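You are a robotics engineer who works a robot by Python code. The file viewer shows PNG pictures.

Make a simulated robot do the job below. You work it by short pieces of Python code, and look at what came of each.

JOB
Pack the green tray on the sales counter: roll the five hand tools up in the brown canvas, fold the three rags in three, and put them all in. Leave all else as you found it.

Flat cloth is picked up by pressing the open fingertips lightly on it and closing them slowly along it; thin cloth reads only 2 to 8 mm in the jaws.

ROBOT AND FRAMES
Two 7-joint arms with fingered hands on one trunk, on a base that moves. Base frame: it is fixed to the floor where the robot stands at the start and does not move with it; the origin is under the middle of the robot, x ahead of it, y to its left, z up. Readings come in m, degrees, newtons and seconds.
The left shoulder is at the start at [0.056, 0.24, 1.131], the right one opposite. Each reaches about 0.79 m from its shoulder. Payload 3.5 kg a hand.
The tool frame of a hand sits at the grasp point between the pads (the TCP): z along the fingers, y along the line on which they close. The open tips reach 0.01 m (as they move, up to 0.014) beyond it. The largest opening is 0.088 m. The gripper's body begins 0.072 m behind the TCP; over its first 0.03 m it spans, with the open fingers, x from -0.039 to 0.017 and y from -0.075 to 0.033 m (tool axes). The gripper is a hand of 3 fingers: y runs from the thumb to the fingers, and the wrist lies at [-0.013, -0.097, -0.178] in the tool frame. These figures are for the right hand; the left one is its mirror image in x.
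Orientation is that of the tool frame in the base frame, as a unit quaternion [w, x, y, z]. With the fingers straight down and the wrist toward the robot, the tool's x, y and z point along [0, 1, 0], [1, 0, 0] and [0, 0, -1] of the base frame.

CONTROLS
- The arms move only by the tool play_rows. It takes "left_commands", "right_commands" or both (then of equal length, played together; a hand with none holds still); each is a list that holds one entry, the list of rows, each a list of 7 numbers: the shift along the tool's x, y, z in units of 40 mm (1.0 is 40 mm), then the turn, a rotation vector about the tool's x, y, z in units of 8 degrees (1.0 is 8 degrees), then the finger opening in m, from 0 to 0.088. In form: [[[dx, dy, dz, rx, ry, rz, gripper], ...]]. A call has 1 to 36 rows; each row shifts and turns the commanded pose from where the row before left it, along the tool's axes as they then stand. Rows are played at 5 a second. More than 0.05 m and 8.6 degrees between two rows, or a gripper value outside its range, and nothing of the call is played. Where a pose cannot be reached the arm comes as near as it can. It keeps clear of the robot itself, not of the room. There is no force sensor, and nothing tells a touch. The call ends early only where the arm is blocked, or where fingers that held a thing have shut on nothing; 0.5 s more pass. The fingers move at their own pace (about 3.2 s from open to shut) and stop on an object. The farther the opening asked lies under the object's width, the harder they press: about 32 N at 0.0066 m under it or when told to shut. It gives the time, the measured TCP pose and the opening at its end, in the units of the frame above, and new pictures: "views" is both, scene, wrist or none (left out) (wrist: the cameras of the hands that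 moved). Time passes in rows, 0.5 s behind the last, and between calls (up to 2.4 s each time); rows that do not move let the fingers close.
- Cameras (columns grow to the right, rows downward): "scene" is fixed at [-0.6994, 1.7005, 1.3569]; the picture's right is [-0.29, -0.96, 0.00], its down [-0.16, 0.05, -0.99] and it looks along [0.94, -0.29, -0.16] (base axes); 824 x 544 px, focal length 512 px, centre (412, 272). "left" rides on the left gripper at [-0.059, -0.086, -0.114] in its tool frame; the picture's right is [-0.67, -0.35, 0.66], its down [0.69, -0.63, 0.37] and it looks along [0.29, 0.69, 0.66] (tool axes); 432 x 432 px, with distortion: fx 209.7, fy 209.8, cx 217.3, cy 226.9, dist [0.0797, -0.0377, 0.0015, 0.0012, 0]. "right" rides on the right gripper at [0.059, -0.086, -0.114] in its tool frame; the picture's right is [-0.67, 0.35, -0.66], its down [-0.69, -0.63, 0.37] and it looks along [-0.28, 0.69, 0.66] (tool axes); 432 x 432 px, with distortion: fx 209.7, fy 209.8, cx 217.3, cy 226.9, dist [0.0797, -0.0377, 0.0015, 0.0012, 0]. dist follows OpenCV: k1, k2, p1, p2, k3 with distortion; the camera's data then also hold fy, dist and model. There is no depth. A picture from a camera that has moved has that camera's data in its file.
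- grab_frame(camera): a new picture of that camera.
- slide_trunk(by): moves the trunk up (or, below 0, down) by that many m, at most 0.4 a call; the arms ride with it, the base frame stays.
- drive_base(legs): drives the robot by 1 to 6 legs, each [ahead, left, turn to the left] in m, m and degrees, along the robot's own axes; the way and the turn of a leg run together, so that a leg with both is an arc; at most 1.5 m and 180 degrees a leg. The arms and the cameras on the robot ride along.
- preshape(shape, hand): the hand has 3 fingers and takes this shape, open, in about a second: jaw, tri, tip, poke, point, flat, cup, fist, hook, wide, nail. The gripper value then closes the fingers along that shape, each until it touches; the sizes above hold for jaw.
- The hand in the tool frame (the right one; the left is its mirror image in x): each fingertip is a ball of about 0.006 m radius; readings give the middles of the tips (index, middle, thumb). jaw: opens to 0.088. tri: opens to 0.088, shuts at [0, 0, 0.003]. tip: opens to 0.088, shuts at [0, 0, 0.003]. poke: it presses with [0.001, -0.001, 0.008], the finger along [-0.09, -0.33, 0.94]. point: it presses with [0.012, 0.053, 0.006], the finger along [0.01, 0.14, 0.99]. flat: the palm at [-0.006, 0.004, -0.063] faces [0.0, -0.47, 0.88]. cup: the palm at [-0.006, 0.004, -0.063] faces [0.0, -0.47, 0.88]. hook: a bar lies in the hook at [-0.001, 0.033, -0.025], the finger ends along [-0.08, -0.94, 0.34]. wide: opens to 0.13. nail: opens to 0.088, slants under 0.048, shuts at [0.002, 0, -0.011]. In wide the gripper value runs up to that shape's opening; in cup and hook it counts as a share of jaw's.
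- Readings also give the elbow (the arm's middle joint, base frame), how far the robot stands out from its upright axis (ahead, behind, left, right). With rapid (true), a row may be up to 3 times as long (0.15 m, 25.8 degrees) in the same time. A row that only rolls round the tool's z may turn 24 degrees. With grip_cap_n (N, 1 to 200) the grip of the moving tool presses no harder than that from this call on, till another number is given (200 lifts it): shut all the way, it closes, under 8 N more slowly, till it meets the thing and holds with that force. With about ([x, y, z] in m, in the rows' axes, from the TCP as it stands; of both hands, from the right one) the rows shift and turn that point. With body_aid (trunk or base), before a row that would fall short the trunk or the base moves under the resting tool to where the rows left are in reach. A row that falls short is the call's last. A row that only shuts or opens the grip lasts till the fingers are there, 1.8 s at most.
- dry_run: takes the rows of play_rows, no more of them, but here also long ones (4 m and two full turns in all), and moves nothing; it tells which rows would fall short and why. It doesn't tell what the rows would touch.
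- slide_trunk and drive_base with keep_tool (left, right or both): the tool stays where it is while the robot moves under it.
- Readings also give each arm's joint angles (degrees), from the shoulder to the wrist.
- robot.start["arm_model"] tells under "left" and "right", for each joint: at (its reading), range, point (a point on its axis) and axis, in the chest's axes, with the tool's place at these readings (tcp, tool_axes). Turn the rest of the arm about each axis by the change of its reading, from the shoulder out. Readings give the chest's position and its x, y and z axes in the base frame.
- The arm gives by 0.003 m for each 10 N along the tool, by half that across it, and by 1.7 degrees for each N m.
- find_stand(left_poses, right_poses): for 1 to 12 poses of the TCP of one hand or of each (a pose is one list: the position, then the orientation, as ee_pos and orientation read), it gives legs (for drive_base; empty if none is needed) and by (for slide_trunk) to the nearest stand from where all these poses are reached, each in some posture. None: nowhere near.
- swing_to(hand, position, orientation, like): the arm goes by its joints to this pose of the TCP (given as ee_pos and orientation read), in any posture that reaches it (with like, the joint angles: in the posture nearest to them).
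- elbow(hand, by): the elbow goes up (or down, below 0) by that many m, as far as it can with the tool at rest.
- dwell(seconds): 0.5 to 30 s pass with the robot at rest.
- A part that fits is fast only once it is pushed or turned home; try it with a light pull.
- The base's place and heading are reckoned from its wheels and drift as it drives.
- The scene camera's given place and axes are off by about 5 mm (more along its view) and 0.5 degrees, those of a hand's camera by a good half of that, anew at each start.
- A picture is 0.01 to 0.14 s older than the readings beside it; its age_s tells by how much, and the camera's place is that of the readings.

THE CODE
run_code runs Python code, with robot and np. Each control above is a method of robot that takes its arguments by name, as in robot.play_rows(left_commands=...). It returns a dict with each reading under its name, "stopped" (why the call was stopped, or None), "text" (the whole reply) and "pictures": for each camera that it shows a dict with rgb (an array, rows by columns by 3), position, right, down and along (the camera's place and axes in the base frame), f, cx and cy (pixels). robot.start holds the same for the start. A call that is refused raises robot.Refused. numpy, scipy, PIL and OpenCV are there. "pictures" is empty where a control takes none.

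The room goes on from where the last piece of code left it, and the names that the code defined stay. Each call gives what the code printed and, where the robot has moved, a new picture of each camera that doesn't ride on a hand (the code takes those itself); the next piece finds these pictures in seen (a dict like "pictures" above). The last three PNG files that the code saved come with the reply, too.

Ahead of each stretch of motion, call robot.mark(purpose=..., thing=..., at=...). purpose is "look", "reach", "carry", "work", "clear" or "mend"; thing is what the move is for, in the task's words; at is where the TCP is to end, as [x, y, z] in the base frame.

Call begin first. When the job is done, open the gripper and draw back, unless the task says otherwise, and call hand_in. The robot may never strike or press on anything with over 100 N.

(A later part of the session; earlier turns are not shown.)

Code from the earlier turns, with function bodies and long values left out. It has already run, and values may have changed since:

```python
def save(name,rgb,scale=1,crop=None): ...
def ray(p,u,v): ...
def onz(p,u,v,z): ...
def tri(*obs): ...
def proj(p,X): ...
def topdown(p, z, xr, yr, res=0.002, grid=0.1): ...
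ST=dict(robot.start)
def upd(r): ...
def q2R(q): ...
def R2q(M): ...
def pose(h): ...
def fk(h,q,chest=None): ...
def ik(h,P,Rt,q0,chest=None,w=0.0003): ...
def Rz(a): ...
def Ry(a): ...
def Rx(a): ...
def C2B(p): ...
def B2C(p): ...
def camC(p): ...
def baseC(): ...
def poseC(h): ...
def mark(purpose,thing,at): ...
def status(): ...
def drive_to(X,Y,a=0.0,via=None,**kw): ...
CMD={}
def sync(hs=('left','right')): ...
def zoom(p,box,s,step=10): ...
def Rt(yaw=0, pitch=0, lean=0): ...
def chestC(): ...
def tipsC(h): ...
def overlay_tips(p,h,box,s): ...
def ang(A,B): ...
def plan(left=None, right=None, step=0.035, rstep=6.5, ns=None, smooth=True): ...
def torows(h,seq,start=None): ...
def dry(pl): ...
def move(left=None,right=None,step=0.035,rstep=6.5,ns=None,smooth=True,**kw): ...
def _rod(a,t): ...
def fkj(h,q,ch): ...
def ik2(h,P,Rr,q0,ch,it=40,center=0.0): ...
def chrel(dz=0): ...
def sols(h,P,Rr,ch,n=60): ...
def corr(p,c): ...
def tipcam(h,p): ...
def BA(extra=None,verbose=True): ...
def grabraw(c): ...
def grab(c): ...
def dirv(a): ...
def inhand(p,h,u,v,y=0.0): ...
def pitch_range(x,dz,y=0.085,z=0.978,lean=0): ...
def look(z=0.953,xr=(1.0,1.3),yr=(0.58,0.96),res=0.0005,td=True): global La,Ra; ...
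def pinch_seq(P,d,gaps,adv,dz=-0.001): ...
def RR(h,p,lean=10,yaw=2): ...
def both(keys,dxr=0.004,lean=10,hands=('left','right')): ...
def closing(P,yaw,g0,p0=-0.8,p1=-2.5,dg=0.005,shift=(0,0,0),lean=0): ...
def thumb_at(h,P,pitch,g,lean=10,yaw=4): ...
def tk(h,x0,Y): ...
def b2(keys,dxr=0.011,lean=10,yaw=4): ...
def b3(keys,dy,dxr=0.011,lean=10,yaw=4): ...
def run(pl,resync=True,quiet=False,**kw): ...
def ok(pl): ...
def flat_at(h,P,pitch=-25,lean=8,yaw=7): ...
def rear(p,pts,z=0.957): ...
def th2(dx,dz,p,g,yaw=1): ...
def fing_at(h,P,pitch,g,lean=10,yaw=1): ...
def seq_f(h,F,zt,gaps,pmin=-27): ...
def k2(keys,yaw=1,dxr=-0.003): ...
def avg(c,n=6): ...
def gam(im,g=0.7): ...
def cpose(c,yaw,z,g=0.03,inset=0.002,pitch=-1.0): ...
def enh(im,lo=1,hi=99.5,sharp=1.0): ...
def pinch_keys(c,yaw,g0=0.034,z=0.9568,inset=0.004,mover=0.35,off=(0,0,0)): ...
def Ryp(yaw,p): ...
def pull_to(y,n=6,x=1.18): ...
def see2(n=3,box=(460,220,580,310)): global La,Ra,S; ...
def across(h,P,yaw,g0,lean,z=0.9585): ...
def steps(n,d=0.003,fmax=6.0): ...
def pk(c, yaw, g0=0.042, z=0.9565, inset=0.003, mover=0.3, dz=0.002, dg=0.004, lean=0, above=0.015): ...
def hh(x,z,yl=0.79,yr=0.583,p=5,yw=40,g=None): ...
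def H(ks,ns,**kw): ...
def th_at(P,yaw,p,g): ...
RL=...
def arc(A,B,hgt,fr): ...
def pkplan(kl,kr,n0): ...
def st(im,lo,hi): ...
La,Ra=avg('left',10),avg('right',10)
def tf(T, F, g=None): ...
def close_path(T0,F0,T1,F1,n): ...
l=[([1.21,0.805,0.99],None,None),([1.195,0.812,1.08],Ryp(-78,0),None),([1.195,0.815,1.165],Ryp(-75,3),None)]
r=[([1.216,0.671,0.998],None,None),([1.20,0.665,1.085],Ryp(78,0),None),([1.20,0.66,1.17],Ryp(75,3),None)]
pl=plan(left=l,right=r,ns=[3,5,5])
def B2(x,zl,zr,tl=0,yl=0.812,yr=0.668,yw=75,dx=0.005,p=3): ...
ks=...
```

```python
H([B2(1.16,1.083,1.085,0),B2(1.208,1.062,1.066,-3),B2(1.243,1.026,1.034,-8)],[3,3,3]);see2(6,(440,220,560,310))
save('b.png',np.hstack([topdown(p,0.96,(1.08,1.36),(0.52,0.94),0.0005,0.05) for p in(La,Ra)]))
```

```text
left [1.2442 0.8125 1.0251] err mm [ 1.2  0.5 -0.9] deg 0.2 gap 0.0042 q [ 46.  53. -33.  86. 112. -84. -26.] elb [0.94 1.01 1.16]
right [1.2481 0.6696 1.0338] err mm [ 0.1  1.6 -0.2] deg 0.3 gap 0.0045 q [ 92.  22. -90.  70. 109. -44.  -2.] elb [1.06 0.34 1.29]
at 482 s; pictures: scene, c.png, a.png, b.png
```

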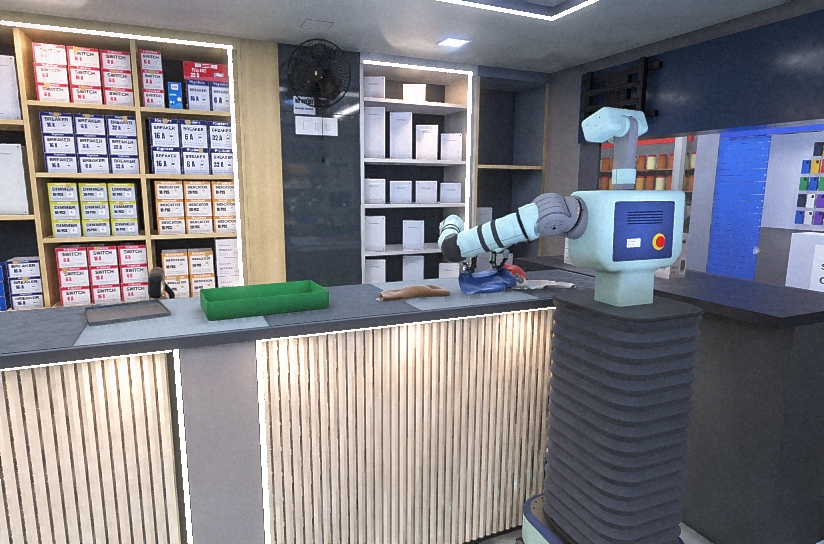

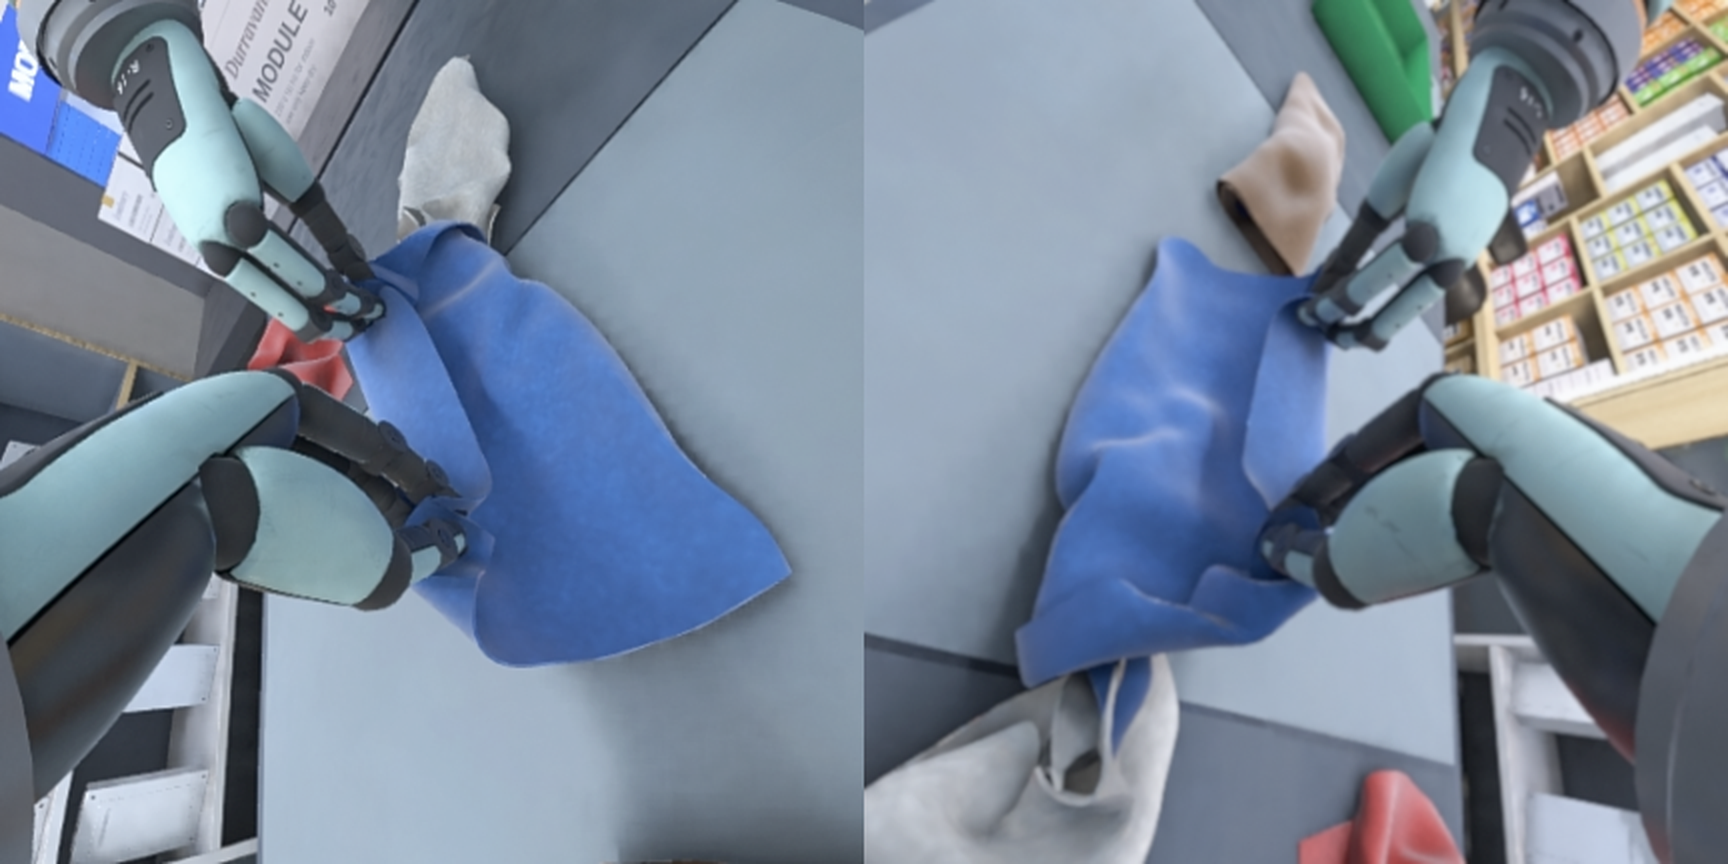

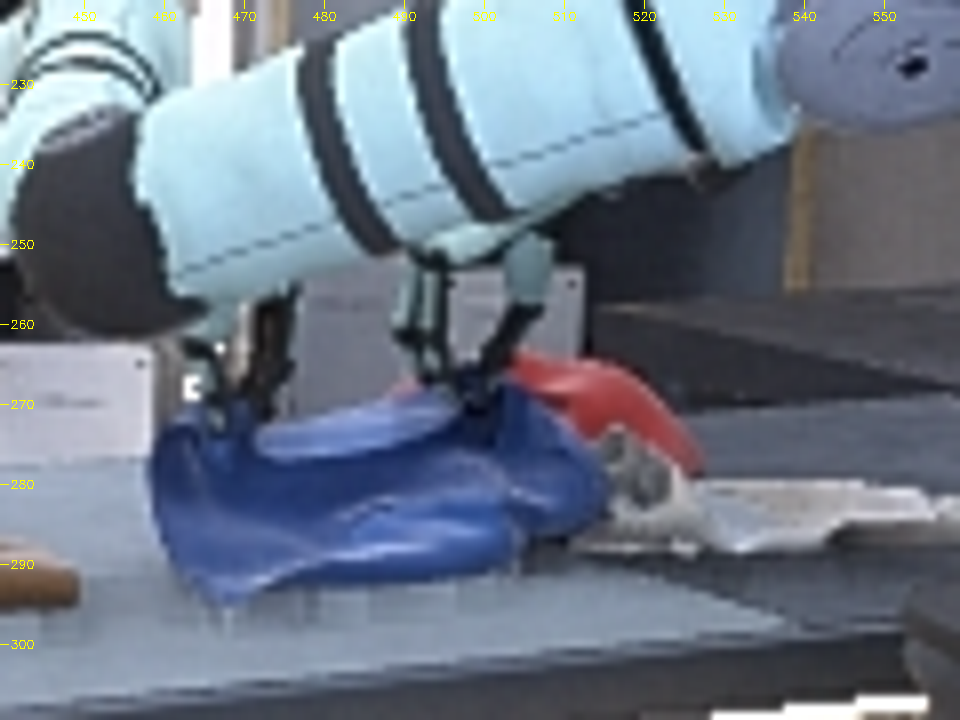

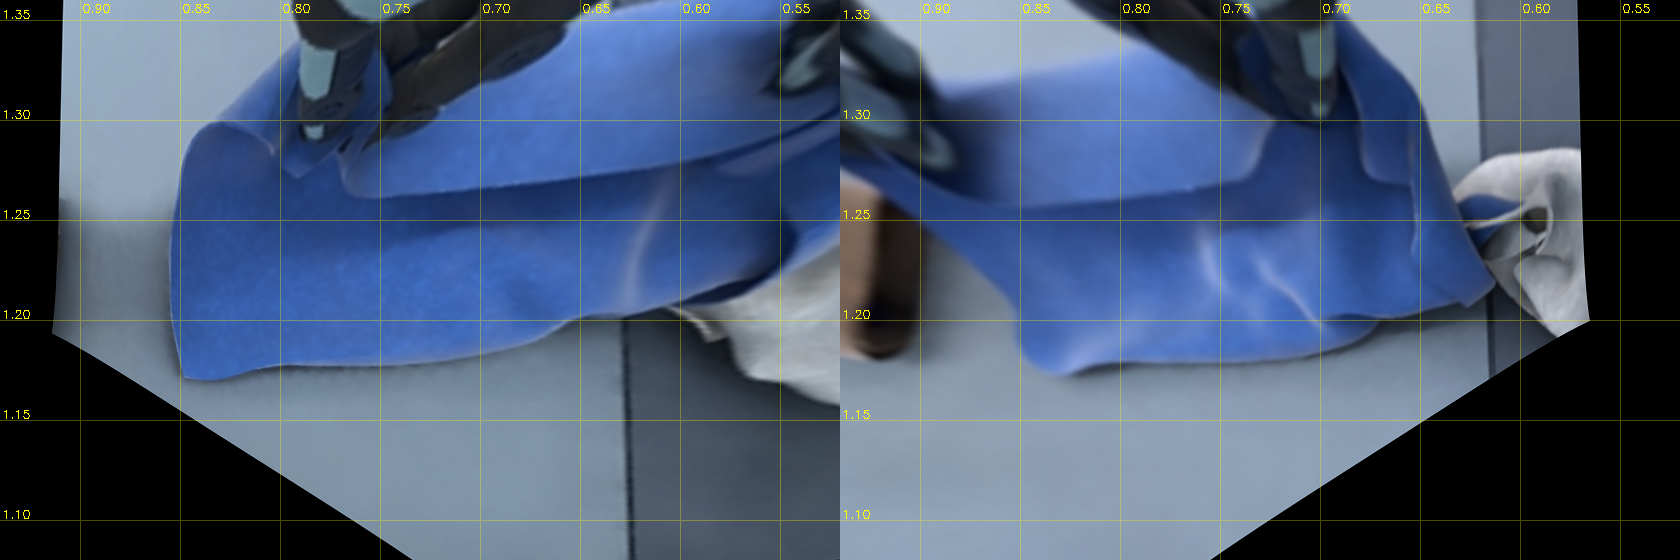

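```python
H([B2(1.252,1.006,1.018,-10,dx=0.014,yl=0.811),B2(1.236,0.993,1.005,-8,dx=0.016,yl=0.811),B2(1.208,0.984,0.997,-5,dx=0.018,yl=0.81,yr=0.667),B2(1.184,0.978,0.99,-5,dx=0.02,yl=0.809,yr=0.666)],[2,2,3,3]);see2(6,(440,220,560,310))
save('b.png',np.hstack([topdown(p,0.965,(1.08,1.36),(0.52,0.94),0.0005,0.05) for p in(La,Ra)]))
```

```text
left [1.184  0.8092 0.9776] err mm [-0.   0.2 -0.4] deg 0.2 gap 0.0042 q [ 36.  56. -33.  97. 108. -79. -23.] elb [0.9  1.04 1.14]
right [1.203  0.6676 0.9908] err mm [-1.   1.6  0.8] deg 0.2 gap 0.0045 q [ 90.  24. -96.  78. 101. -37.   7.] elb [1.06 0.33 1.28]
at 485 s; pictures: scene, c.png, a.png, b.png
```

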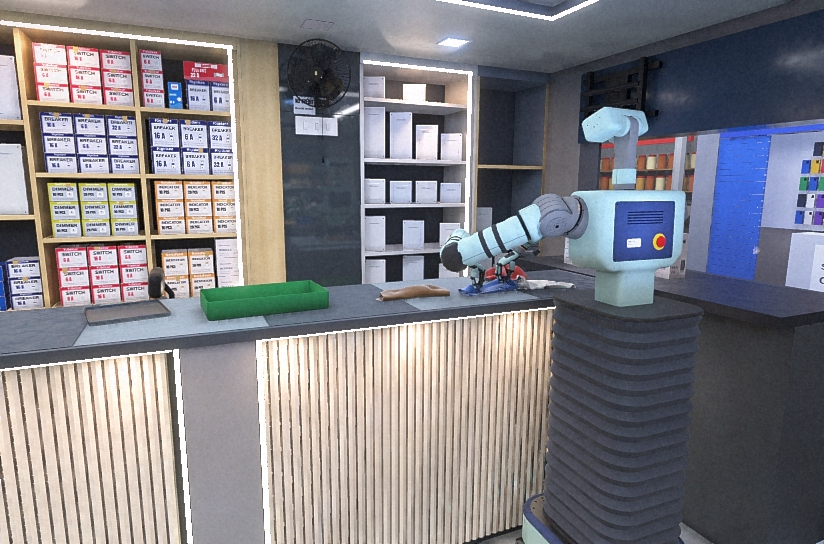

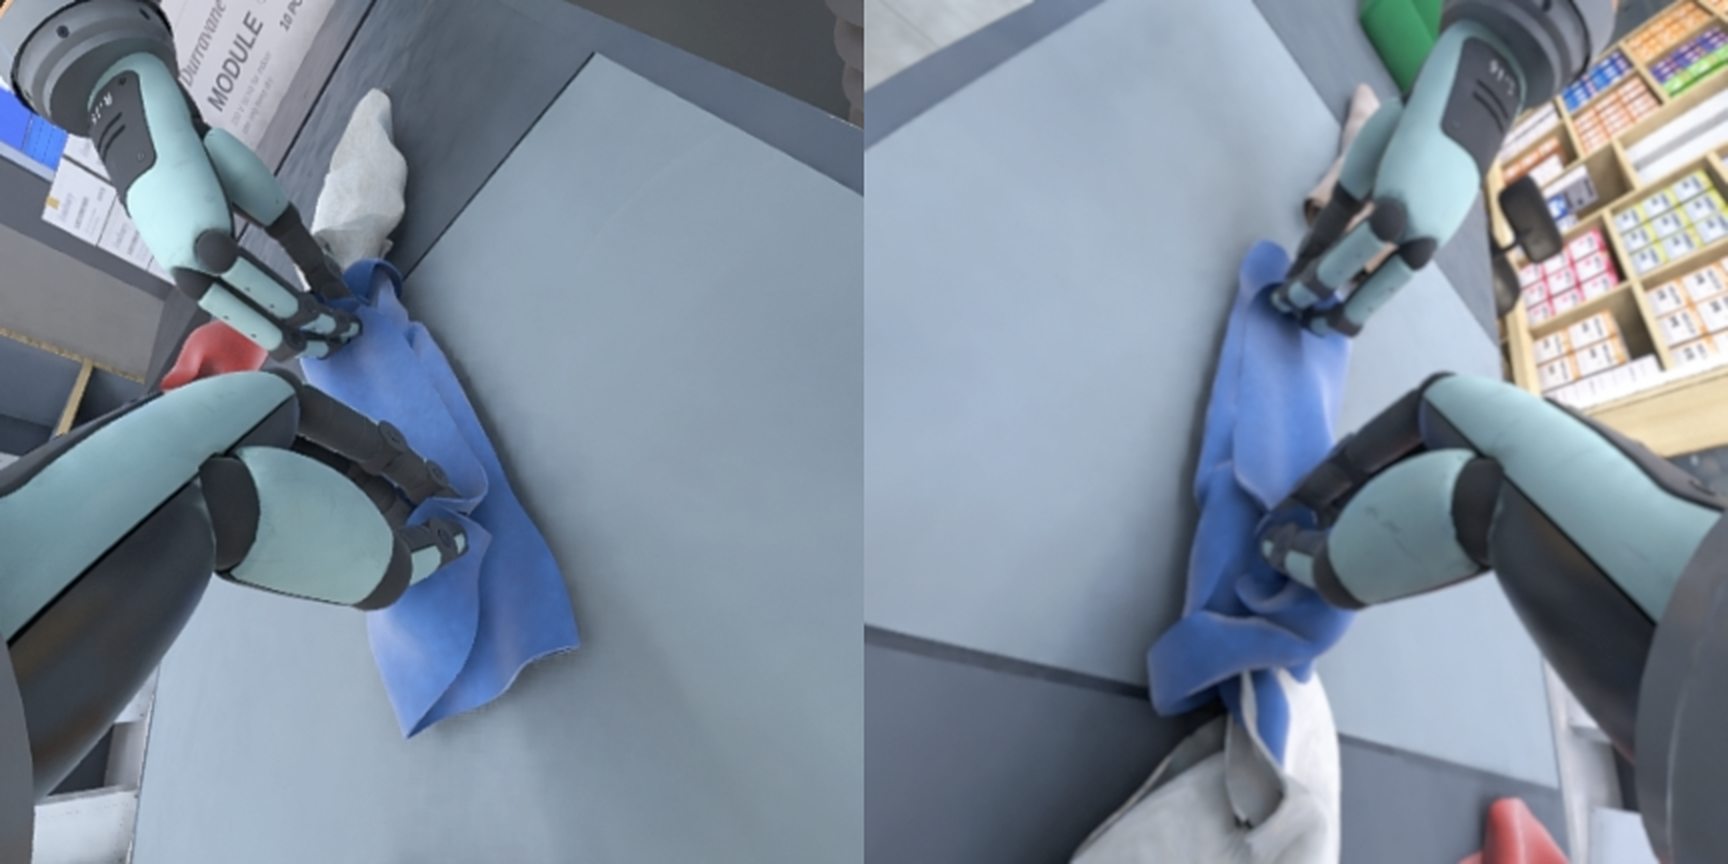

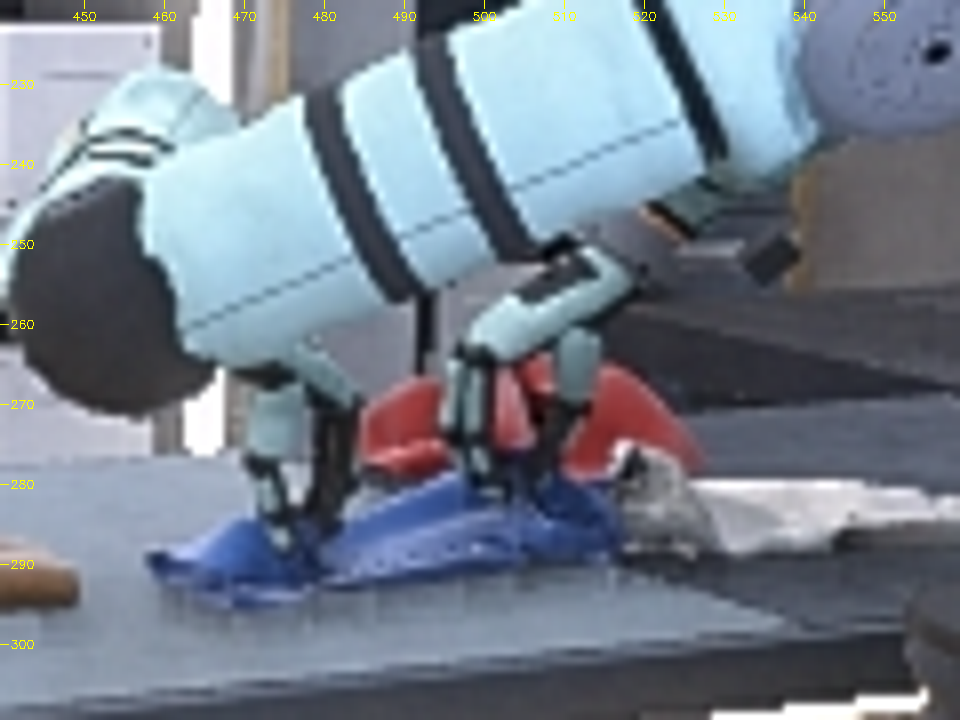

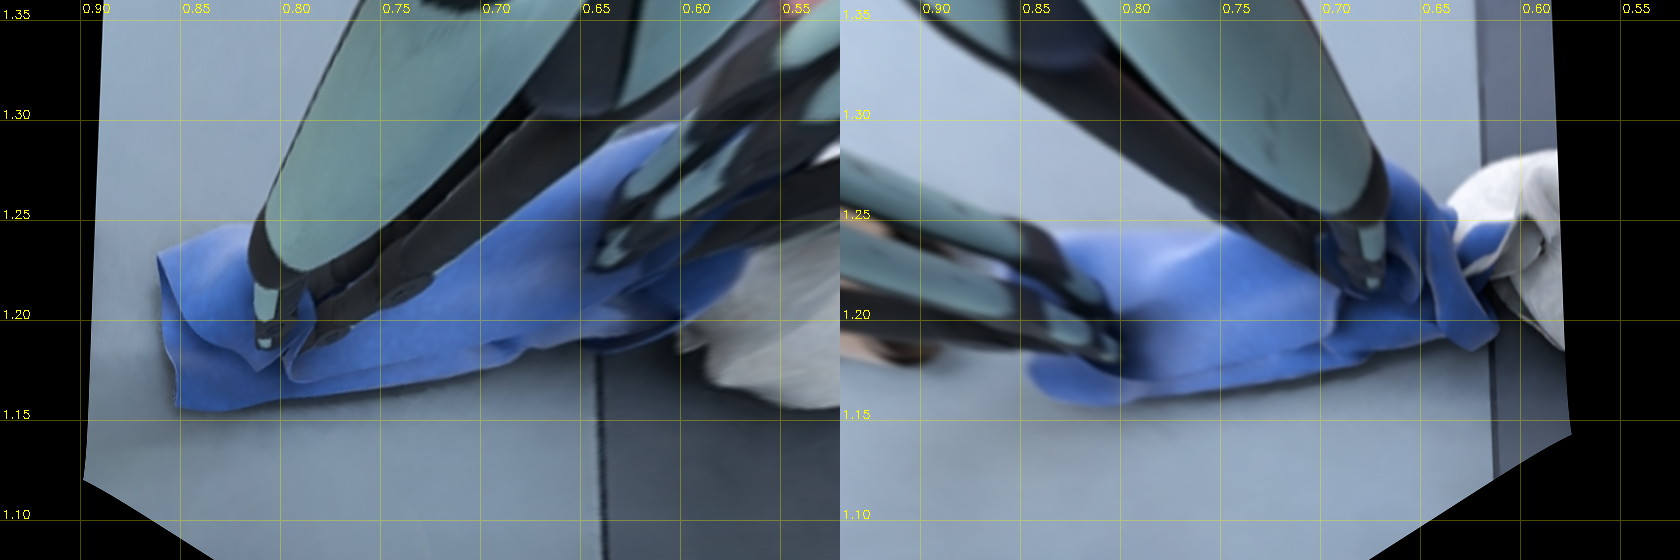

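```python
def release2(dzl=-0.006,dzr=-0.008,k=0.6,gmax=0.054,dx=0.0):
    out={}
    for h,dz in(('left',dzl),('right',dzr)):
        P,Rr,_=CMD[h];d=-Rr[:,1].copy();d[2]=0;d/=np.linalg.norm(d)
        out[h]=[(P+d*g*k+np.array([dx,0,dz])*min(1,g/0.02),None,float(g)) for g in np.arange(0.012,gmax+1e-6,0.006)]
    return out['left'],out['right']
l,r=release2(dx=0.004);n=len(l)
l+=[(l[-1][0]+[0,0.004,0.045],None,None),([1.17,0.80,1.09],Ryp(-75,14),0.042)]
r+=[(r[-1][0]+[0,-0.004,0.045],None,None),([1.16,0.52,1.08],Ryp(65,12),0.042)]
pl=plan(left=l,right=r,ns=[1]*n+[3,5],smooth=False)
if ok(pl):
    mark('clear','let go of the folded blue rag',[1.17,0.80,1.09])
    run(pl);see2(4)
    save('b.png',np.hstack([topdown(p,0.96,(1.05,1.40),(0.30,0.92),0.0007,0.05) for p in(La,Ra)]))
```

```text
left [1.1709 0.8004 1.0898] err mm [ 0.9  0.4 -0.2] deg 0.2 gap 0.0417 q [ 58.  63. -43. 102. 123. -98.   1.] elb [0.95 1.03 1.23]
right [1.1593 0.5206 1.0804] err mm [-0.7  0.6  0.4] deg 0.3 gap 0.0423 q [ 103.   51. -100.  105.  114.  -50.   20.] elb [1.03 0.22 1.38]
at 488 s; pictures: scene, c.png, a.png, b.png
```

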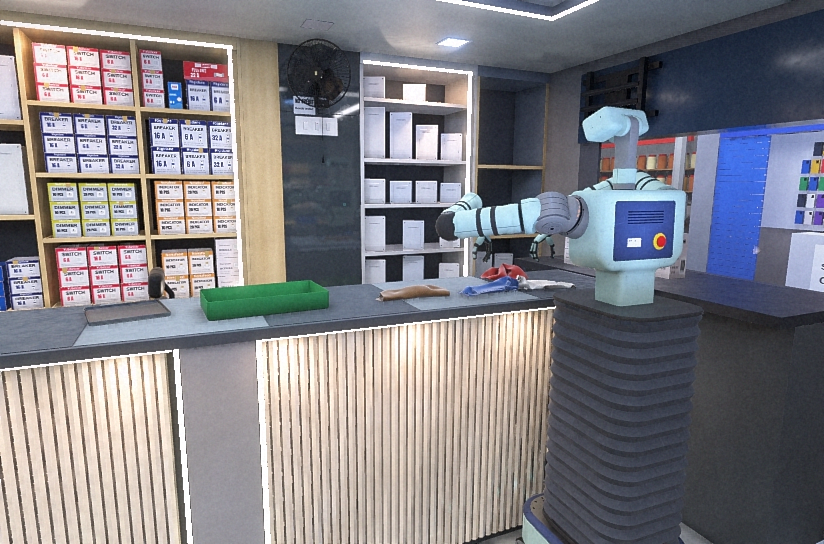

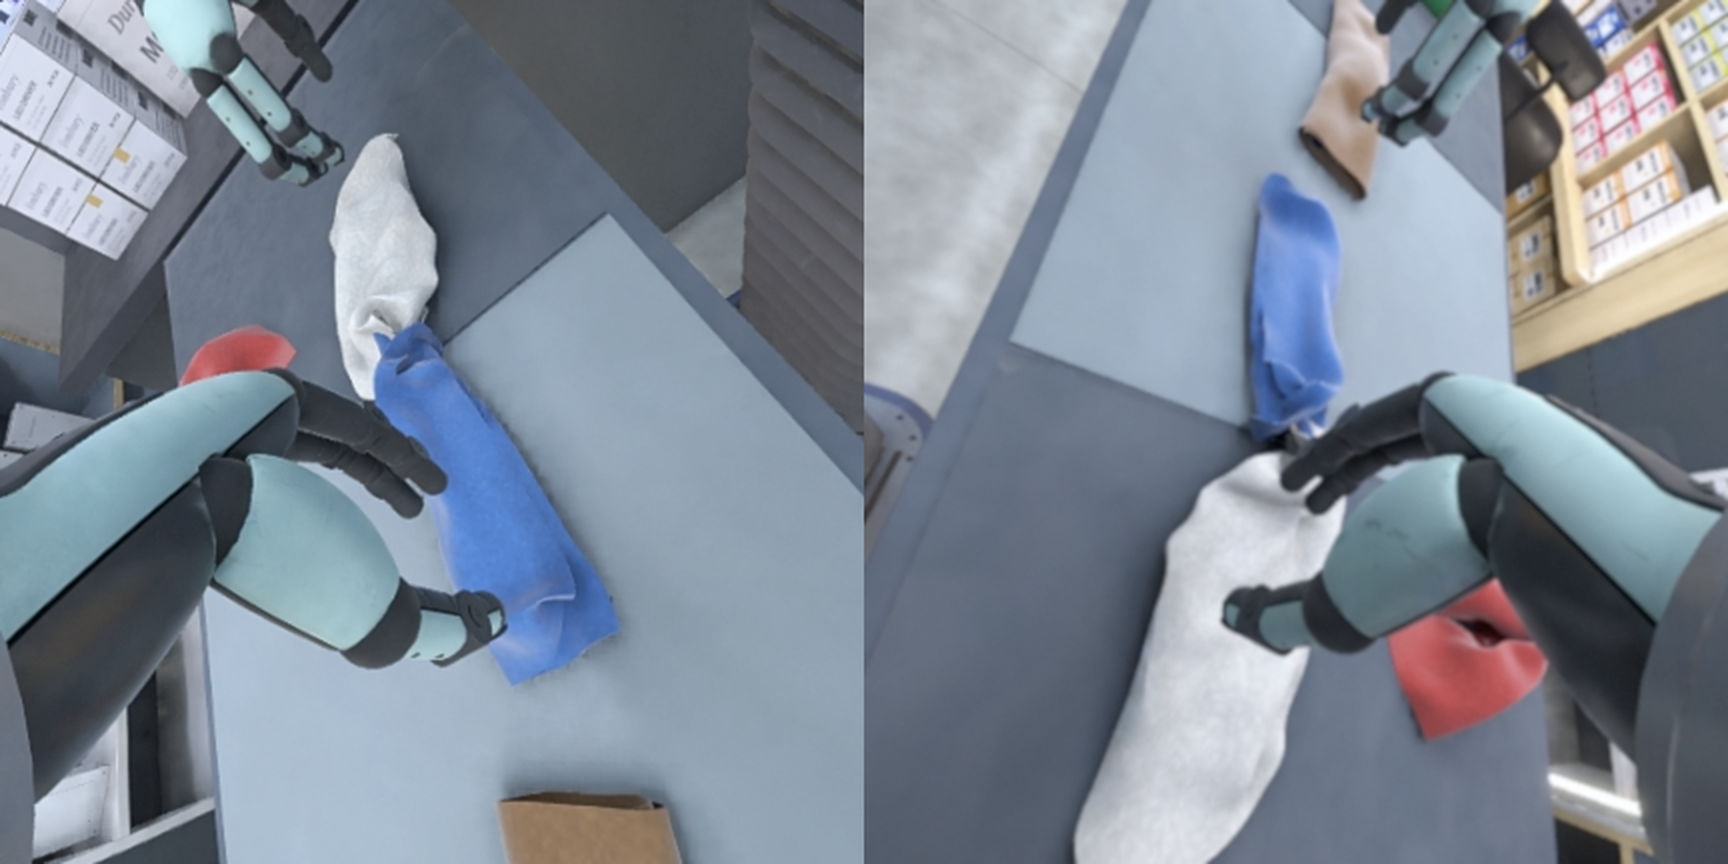

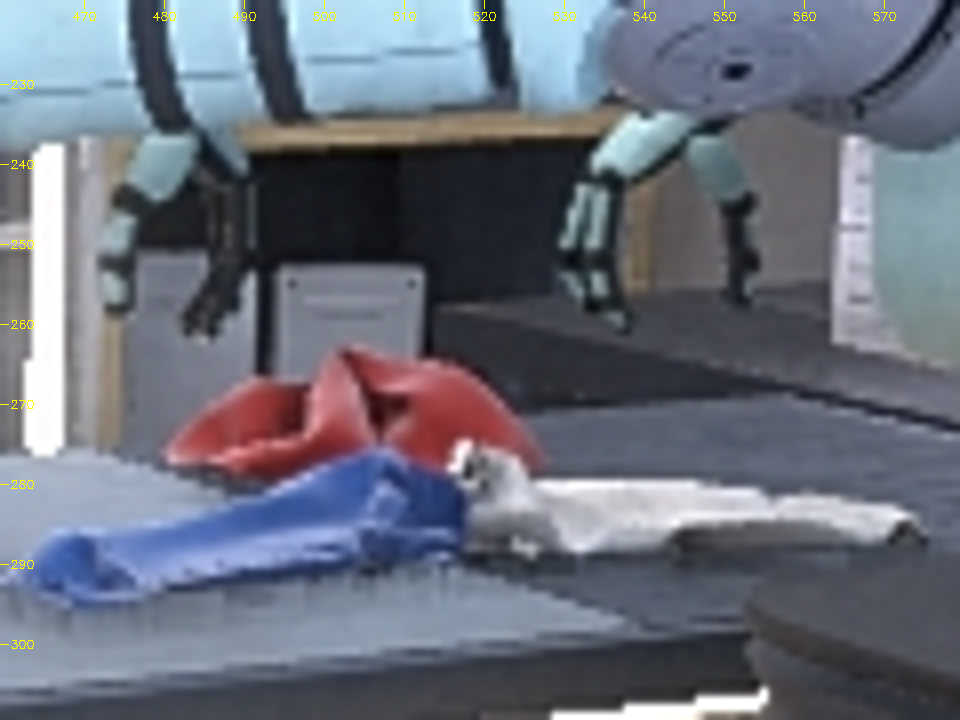

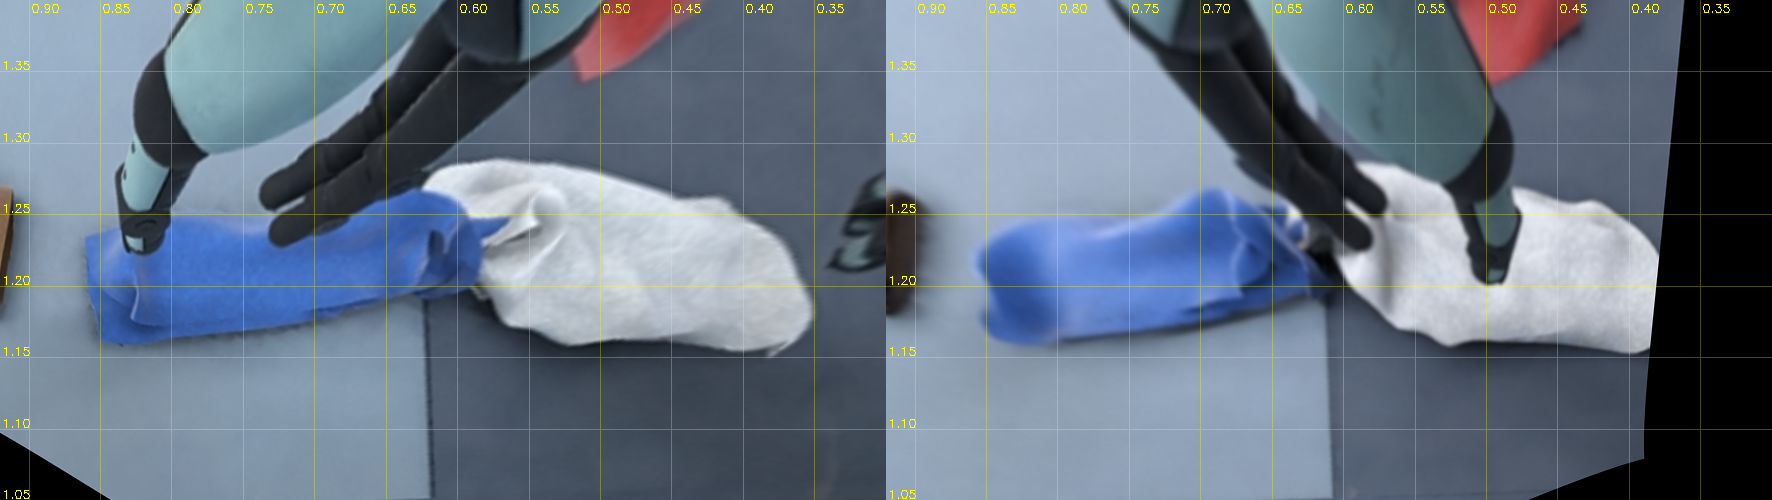

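```python
pl=plan(right=[([1.15,0.42,1.05],Ryp(55,6),0.038),([1.16,0.375,0.995],Ryp(48,0),0.038)],left=[([1.17,0.72,1.09],Ryp(-70,14),None),([1.16,0.64,1.09],Ryp(-65,12),None)],ns=[4,3])
if ok(pl):
    mark('reach','corner of the white rag',[1.165,0.388,0.957])
    run(pl);see2(6,None)
    save('b.png',np.hstack([topdown(p,0.956,(1.10,1.30),(0.30,0.52),0.0003,0.05) for p in(La,Ra)]))
```

```text
left [1.1605 0.639  1.0896] err mm [ 0.5 -1.  -0.4] deg 0.2 gap 0.0417 q [ 69.  45. -53. 105. 107. -93.  32.] elb [1.02 0.95 1.23]
right [1.1597 0.3751 0.9953] err mm [-0.3  0.1  0.3] deg 0.3 gap 0.0378 q [  84.   74. -104.  116.   78.  -26.   29.] elb [0.95 0.1  1.32]
at 491 s; pictures: scene, c.png, b.png
```

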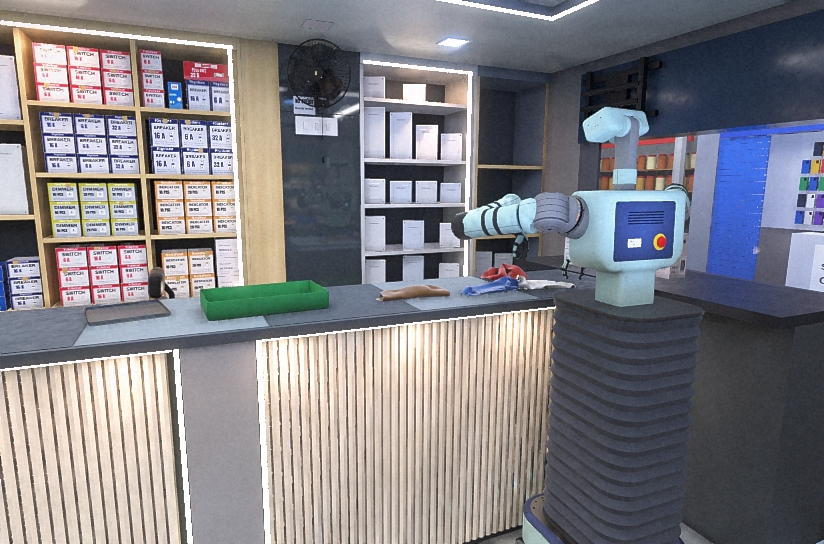

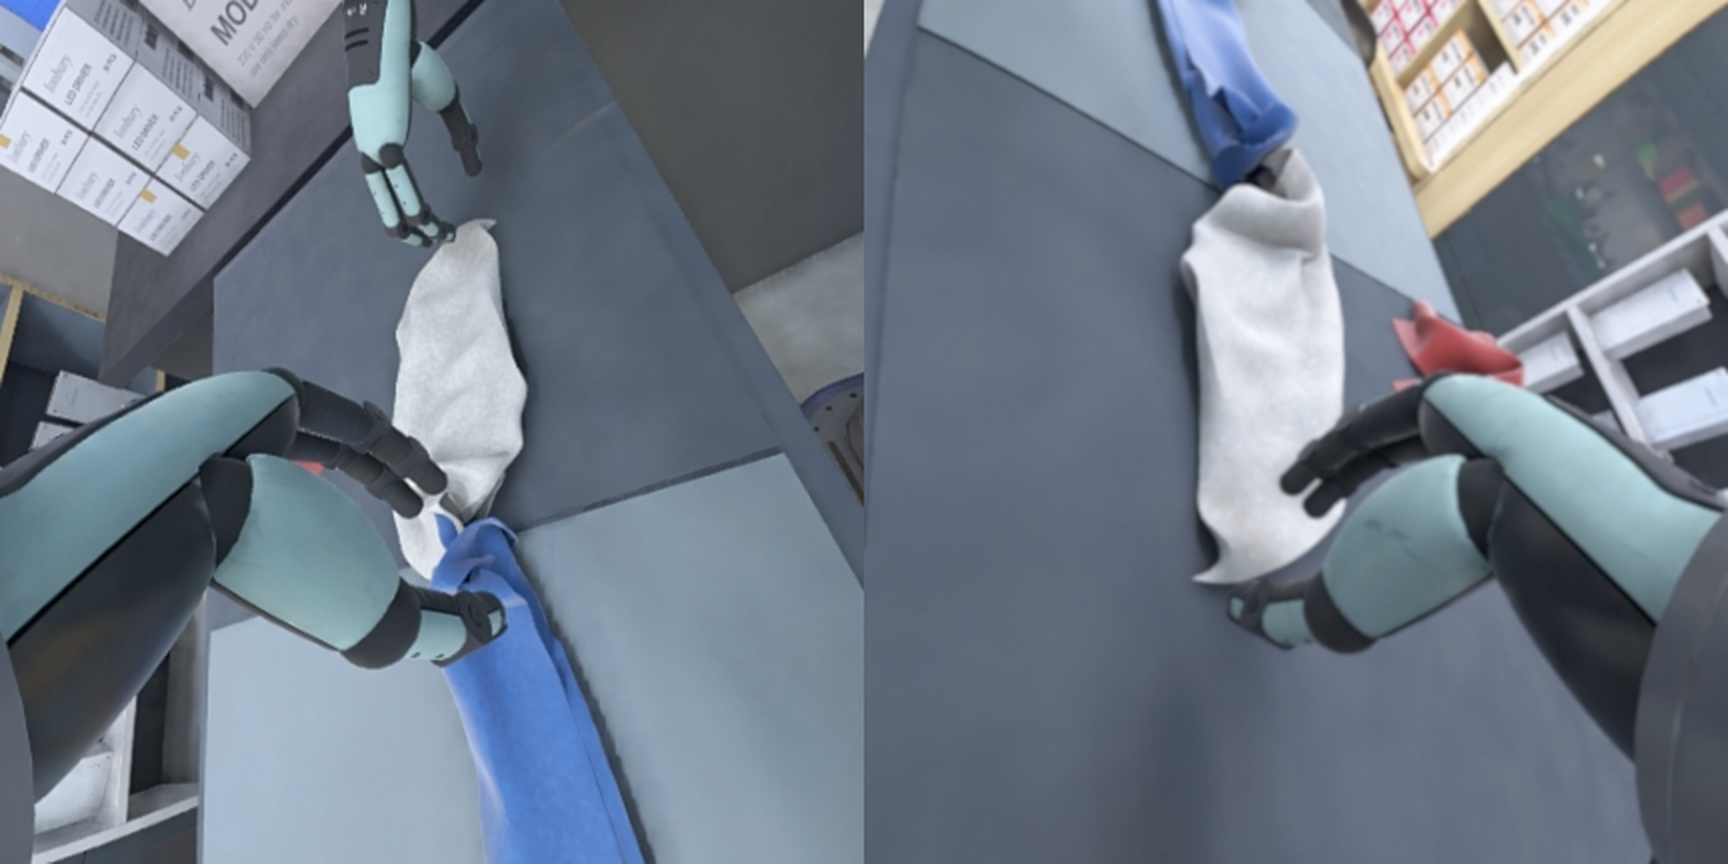

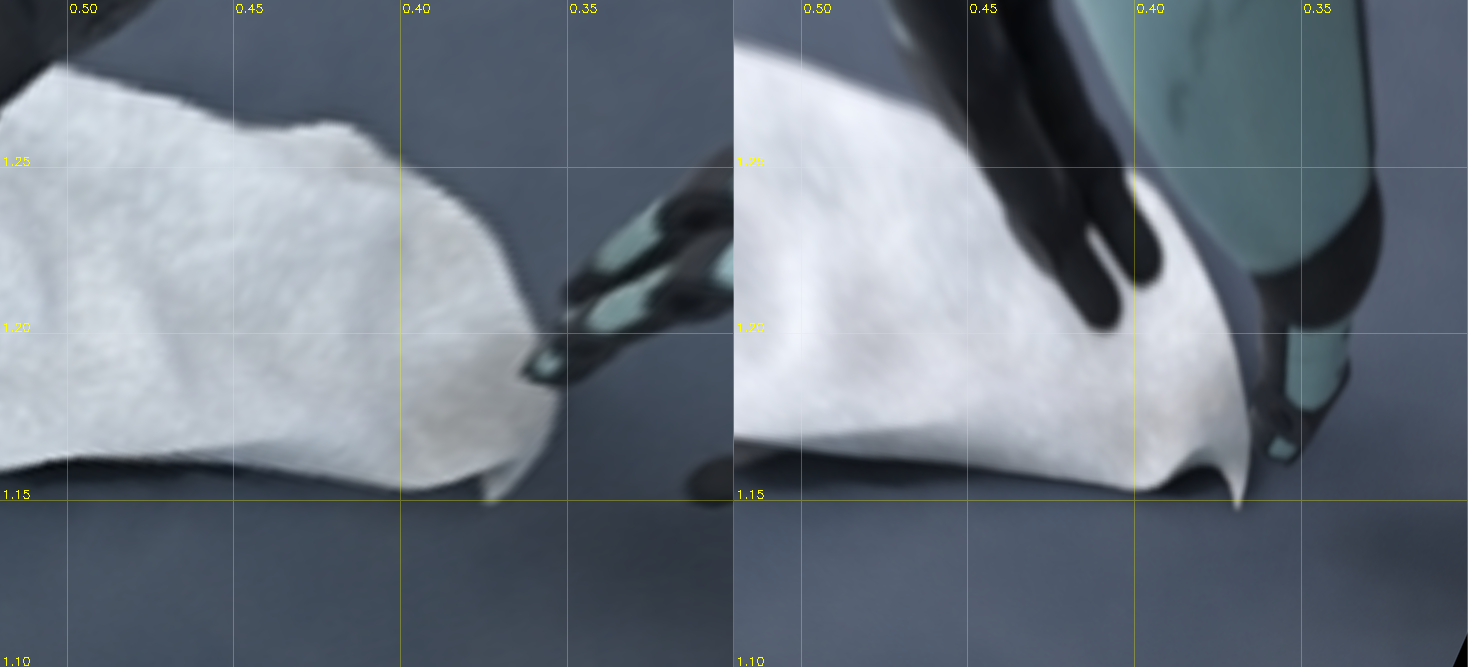

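```python
kr=pk((1.150,0.358),55,g0=0.038,inset=0.002,mover=0.3,z=0.957)
pl=plan(right=kr,ns=[2,2]+[1]*(len(kr)-3)+[2],smooth=False)
if ok(pl):
    run(pl,grip_cap_n=18)
    if ST['right_finger_gap']>0.002:
        P=CMD['right'][0]
        mark('work','spread the white rag for folding',[1.15,0.45,1.12])
        move(right=[(P+[0,0.003,0.02],None,None),([1.16,0.41,1.05],Ryp(55,2),None),([1.155,0.46,1.13],Ryp(55,5),None)],left=[([1.15,0.66,1.09],None,None),([1.14,0.70,1.08],Ryp(-70,8),None),([1.13,0.74,1.07],Ryp(-75,2),None)],ns=[2,4,4])
    see2(4,(480,210,600,310))
```

```text
right [1.1689 0.3866 0.9589] err mm [-0.7  0.6  1.9] deg 0.5 gap 0.0096 q [  81.   70. -107.  109.   84.  -13.    7.] elb [0.96 0.11 1.3 ]
left [1.1301 0.7396 1.0702] err mm [ 0.1 -0.4  0.2] deg 0.2 gap 0.0417 q [ 47.  61. -37. 115. 114. -84.   3.] elb [0.93 1.04 1.19]
right [1.1546 0.4603 1.1304] err mm [-0.4  0.3  0.4] deg 0.4 gap 0.0048 q [ 110.   67. -104.  116.  112.  -43.   24.] elb [0.97 0.16 1.41]
at 497 s; pictures: scene, c.png, a.png
```

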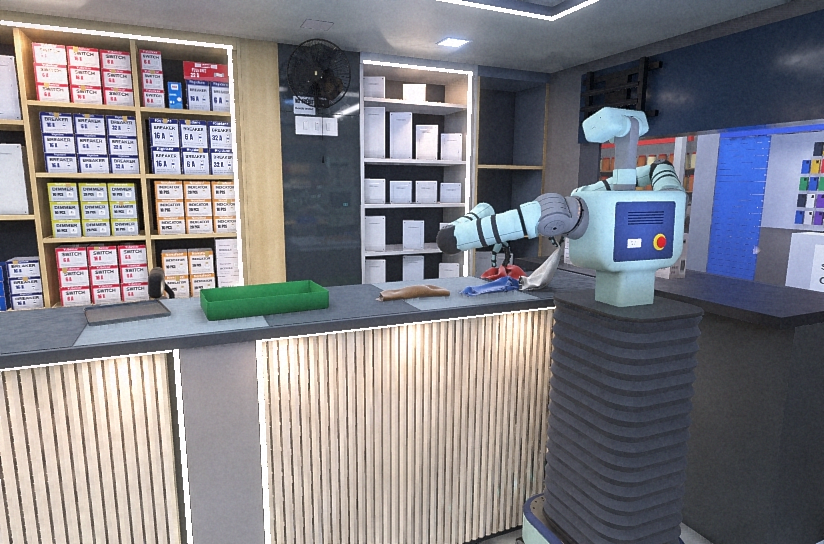

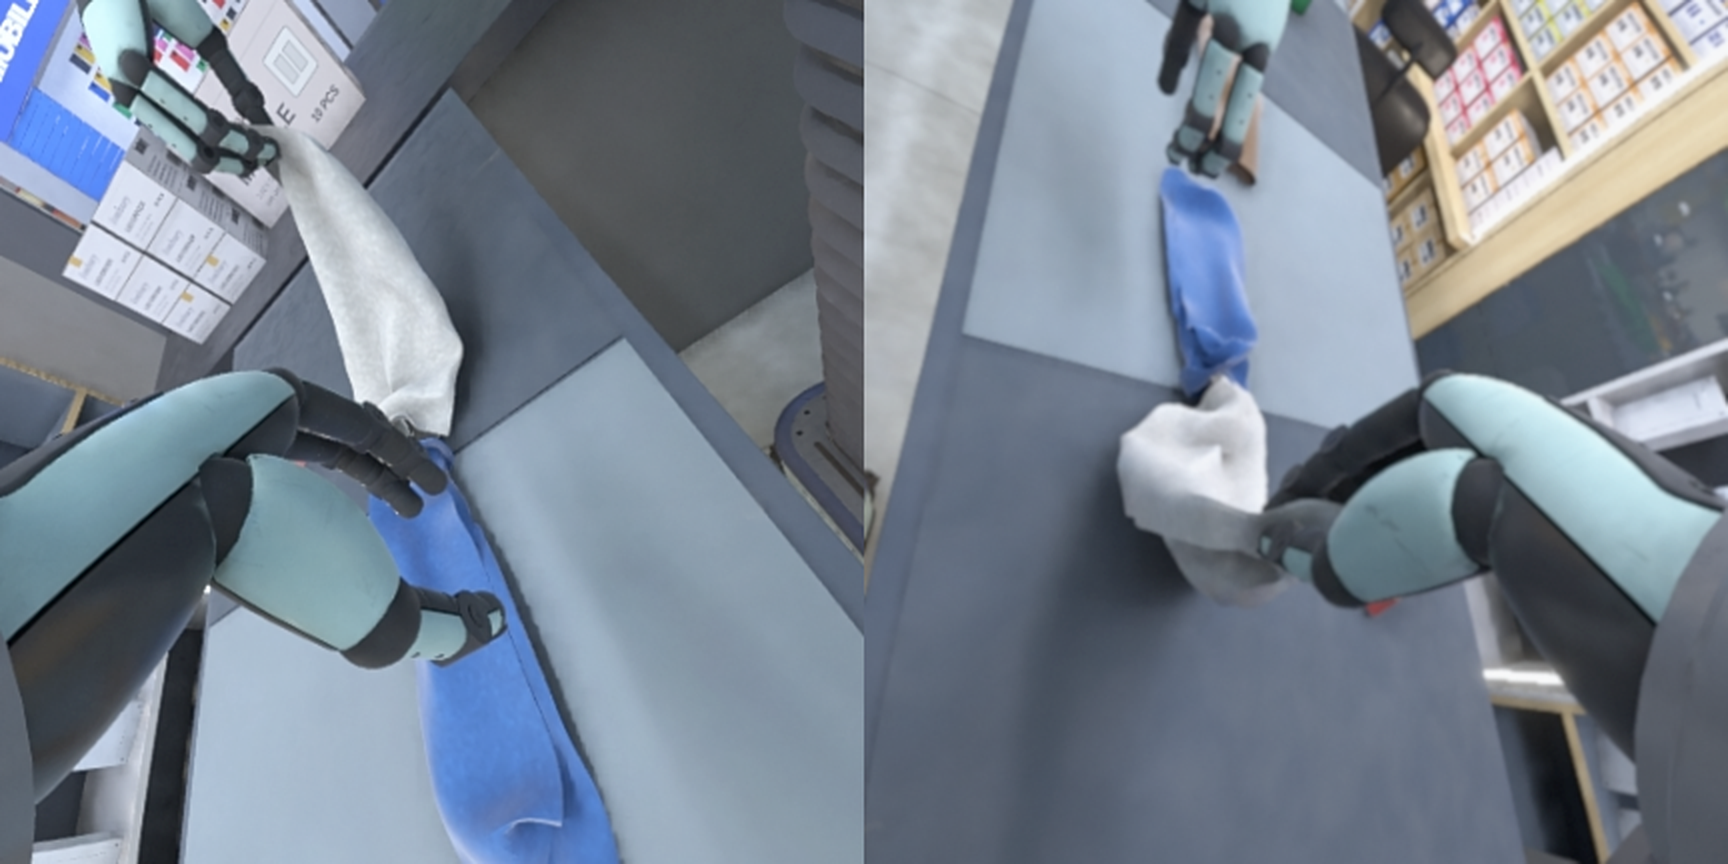

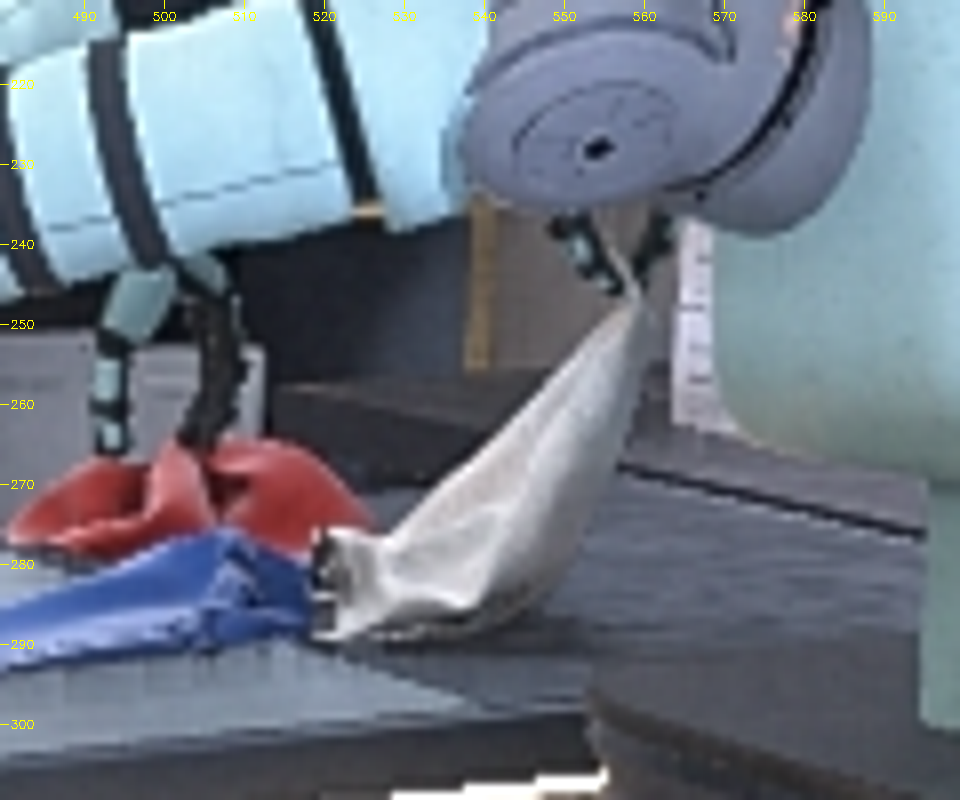

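```python
pl=plan(right=[([1.17,0.495,1.19],Ryp(55,5),None),([1.19,0.525,1.235],Ryp(55,5),None)],left=[([1.13,0.745,1.07],Ryp(-72,0),None),([1.13,0.75,1.07],Ryp(-70,-3),None)],ns=[3,3])
if ok(pl): run(pl);see2(4,(480,190,600,310))
```

```text
left [1.1307 0.7506 1.0701] err mm [0.7 0.6 0.1] deg 0.1 gap 0.0417 q [ 41.  63. -32. 117. 112. -78.   2.] elb [0.91 1.05 1.18]
right [1.1889 0.5251 1.2349] err mm [-1.1  0.1 -0.1] deg 0.4 gap 0.0048 q [118.  57. -96.  99. 132. -58.  23.] elb [0.99 0.21 1.45]
at 500 s; pictures: scene, c.png, a.png
```

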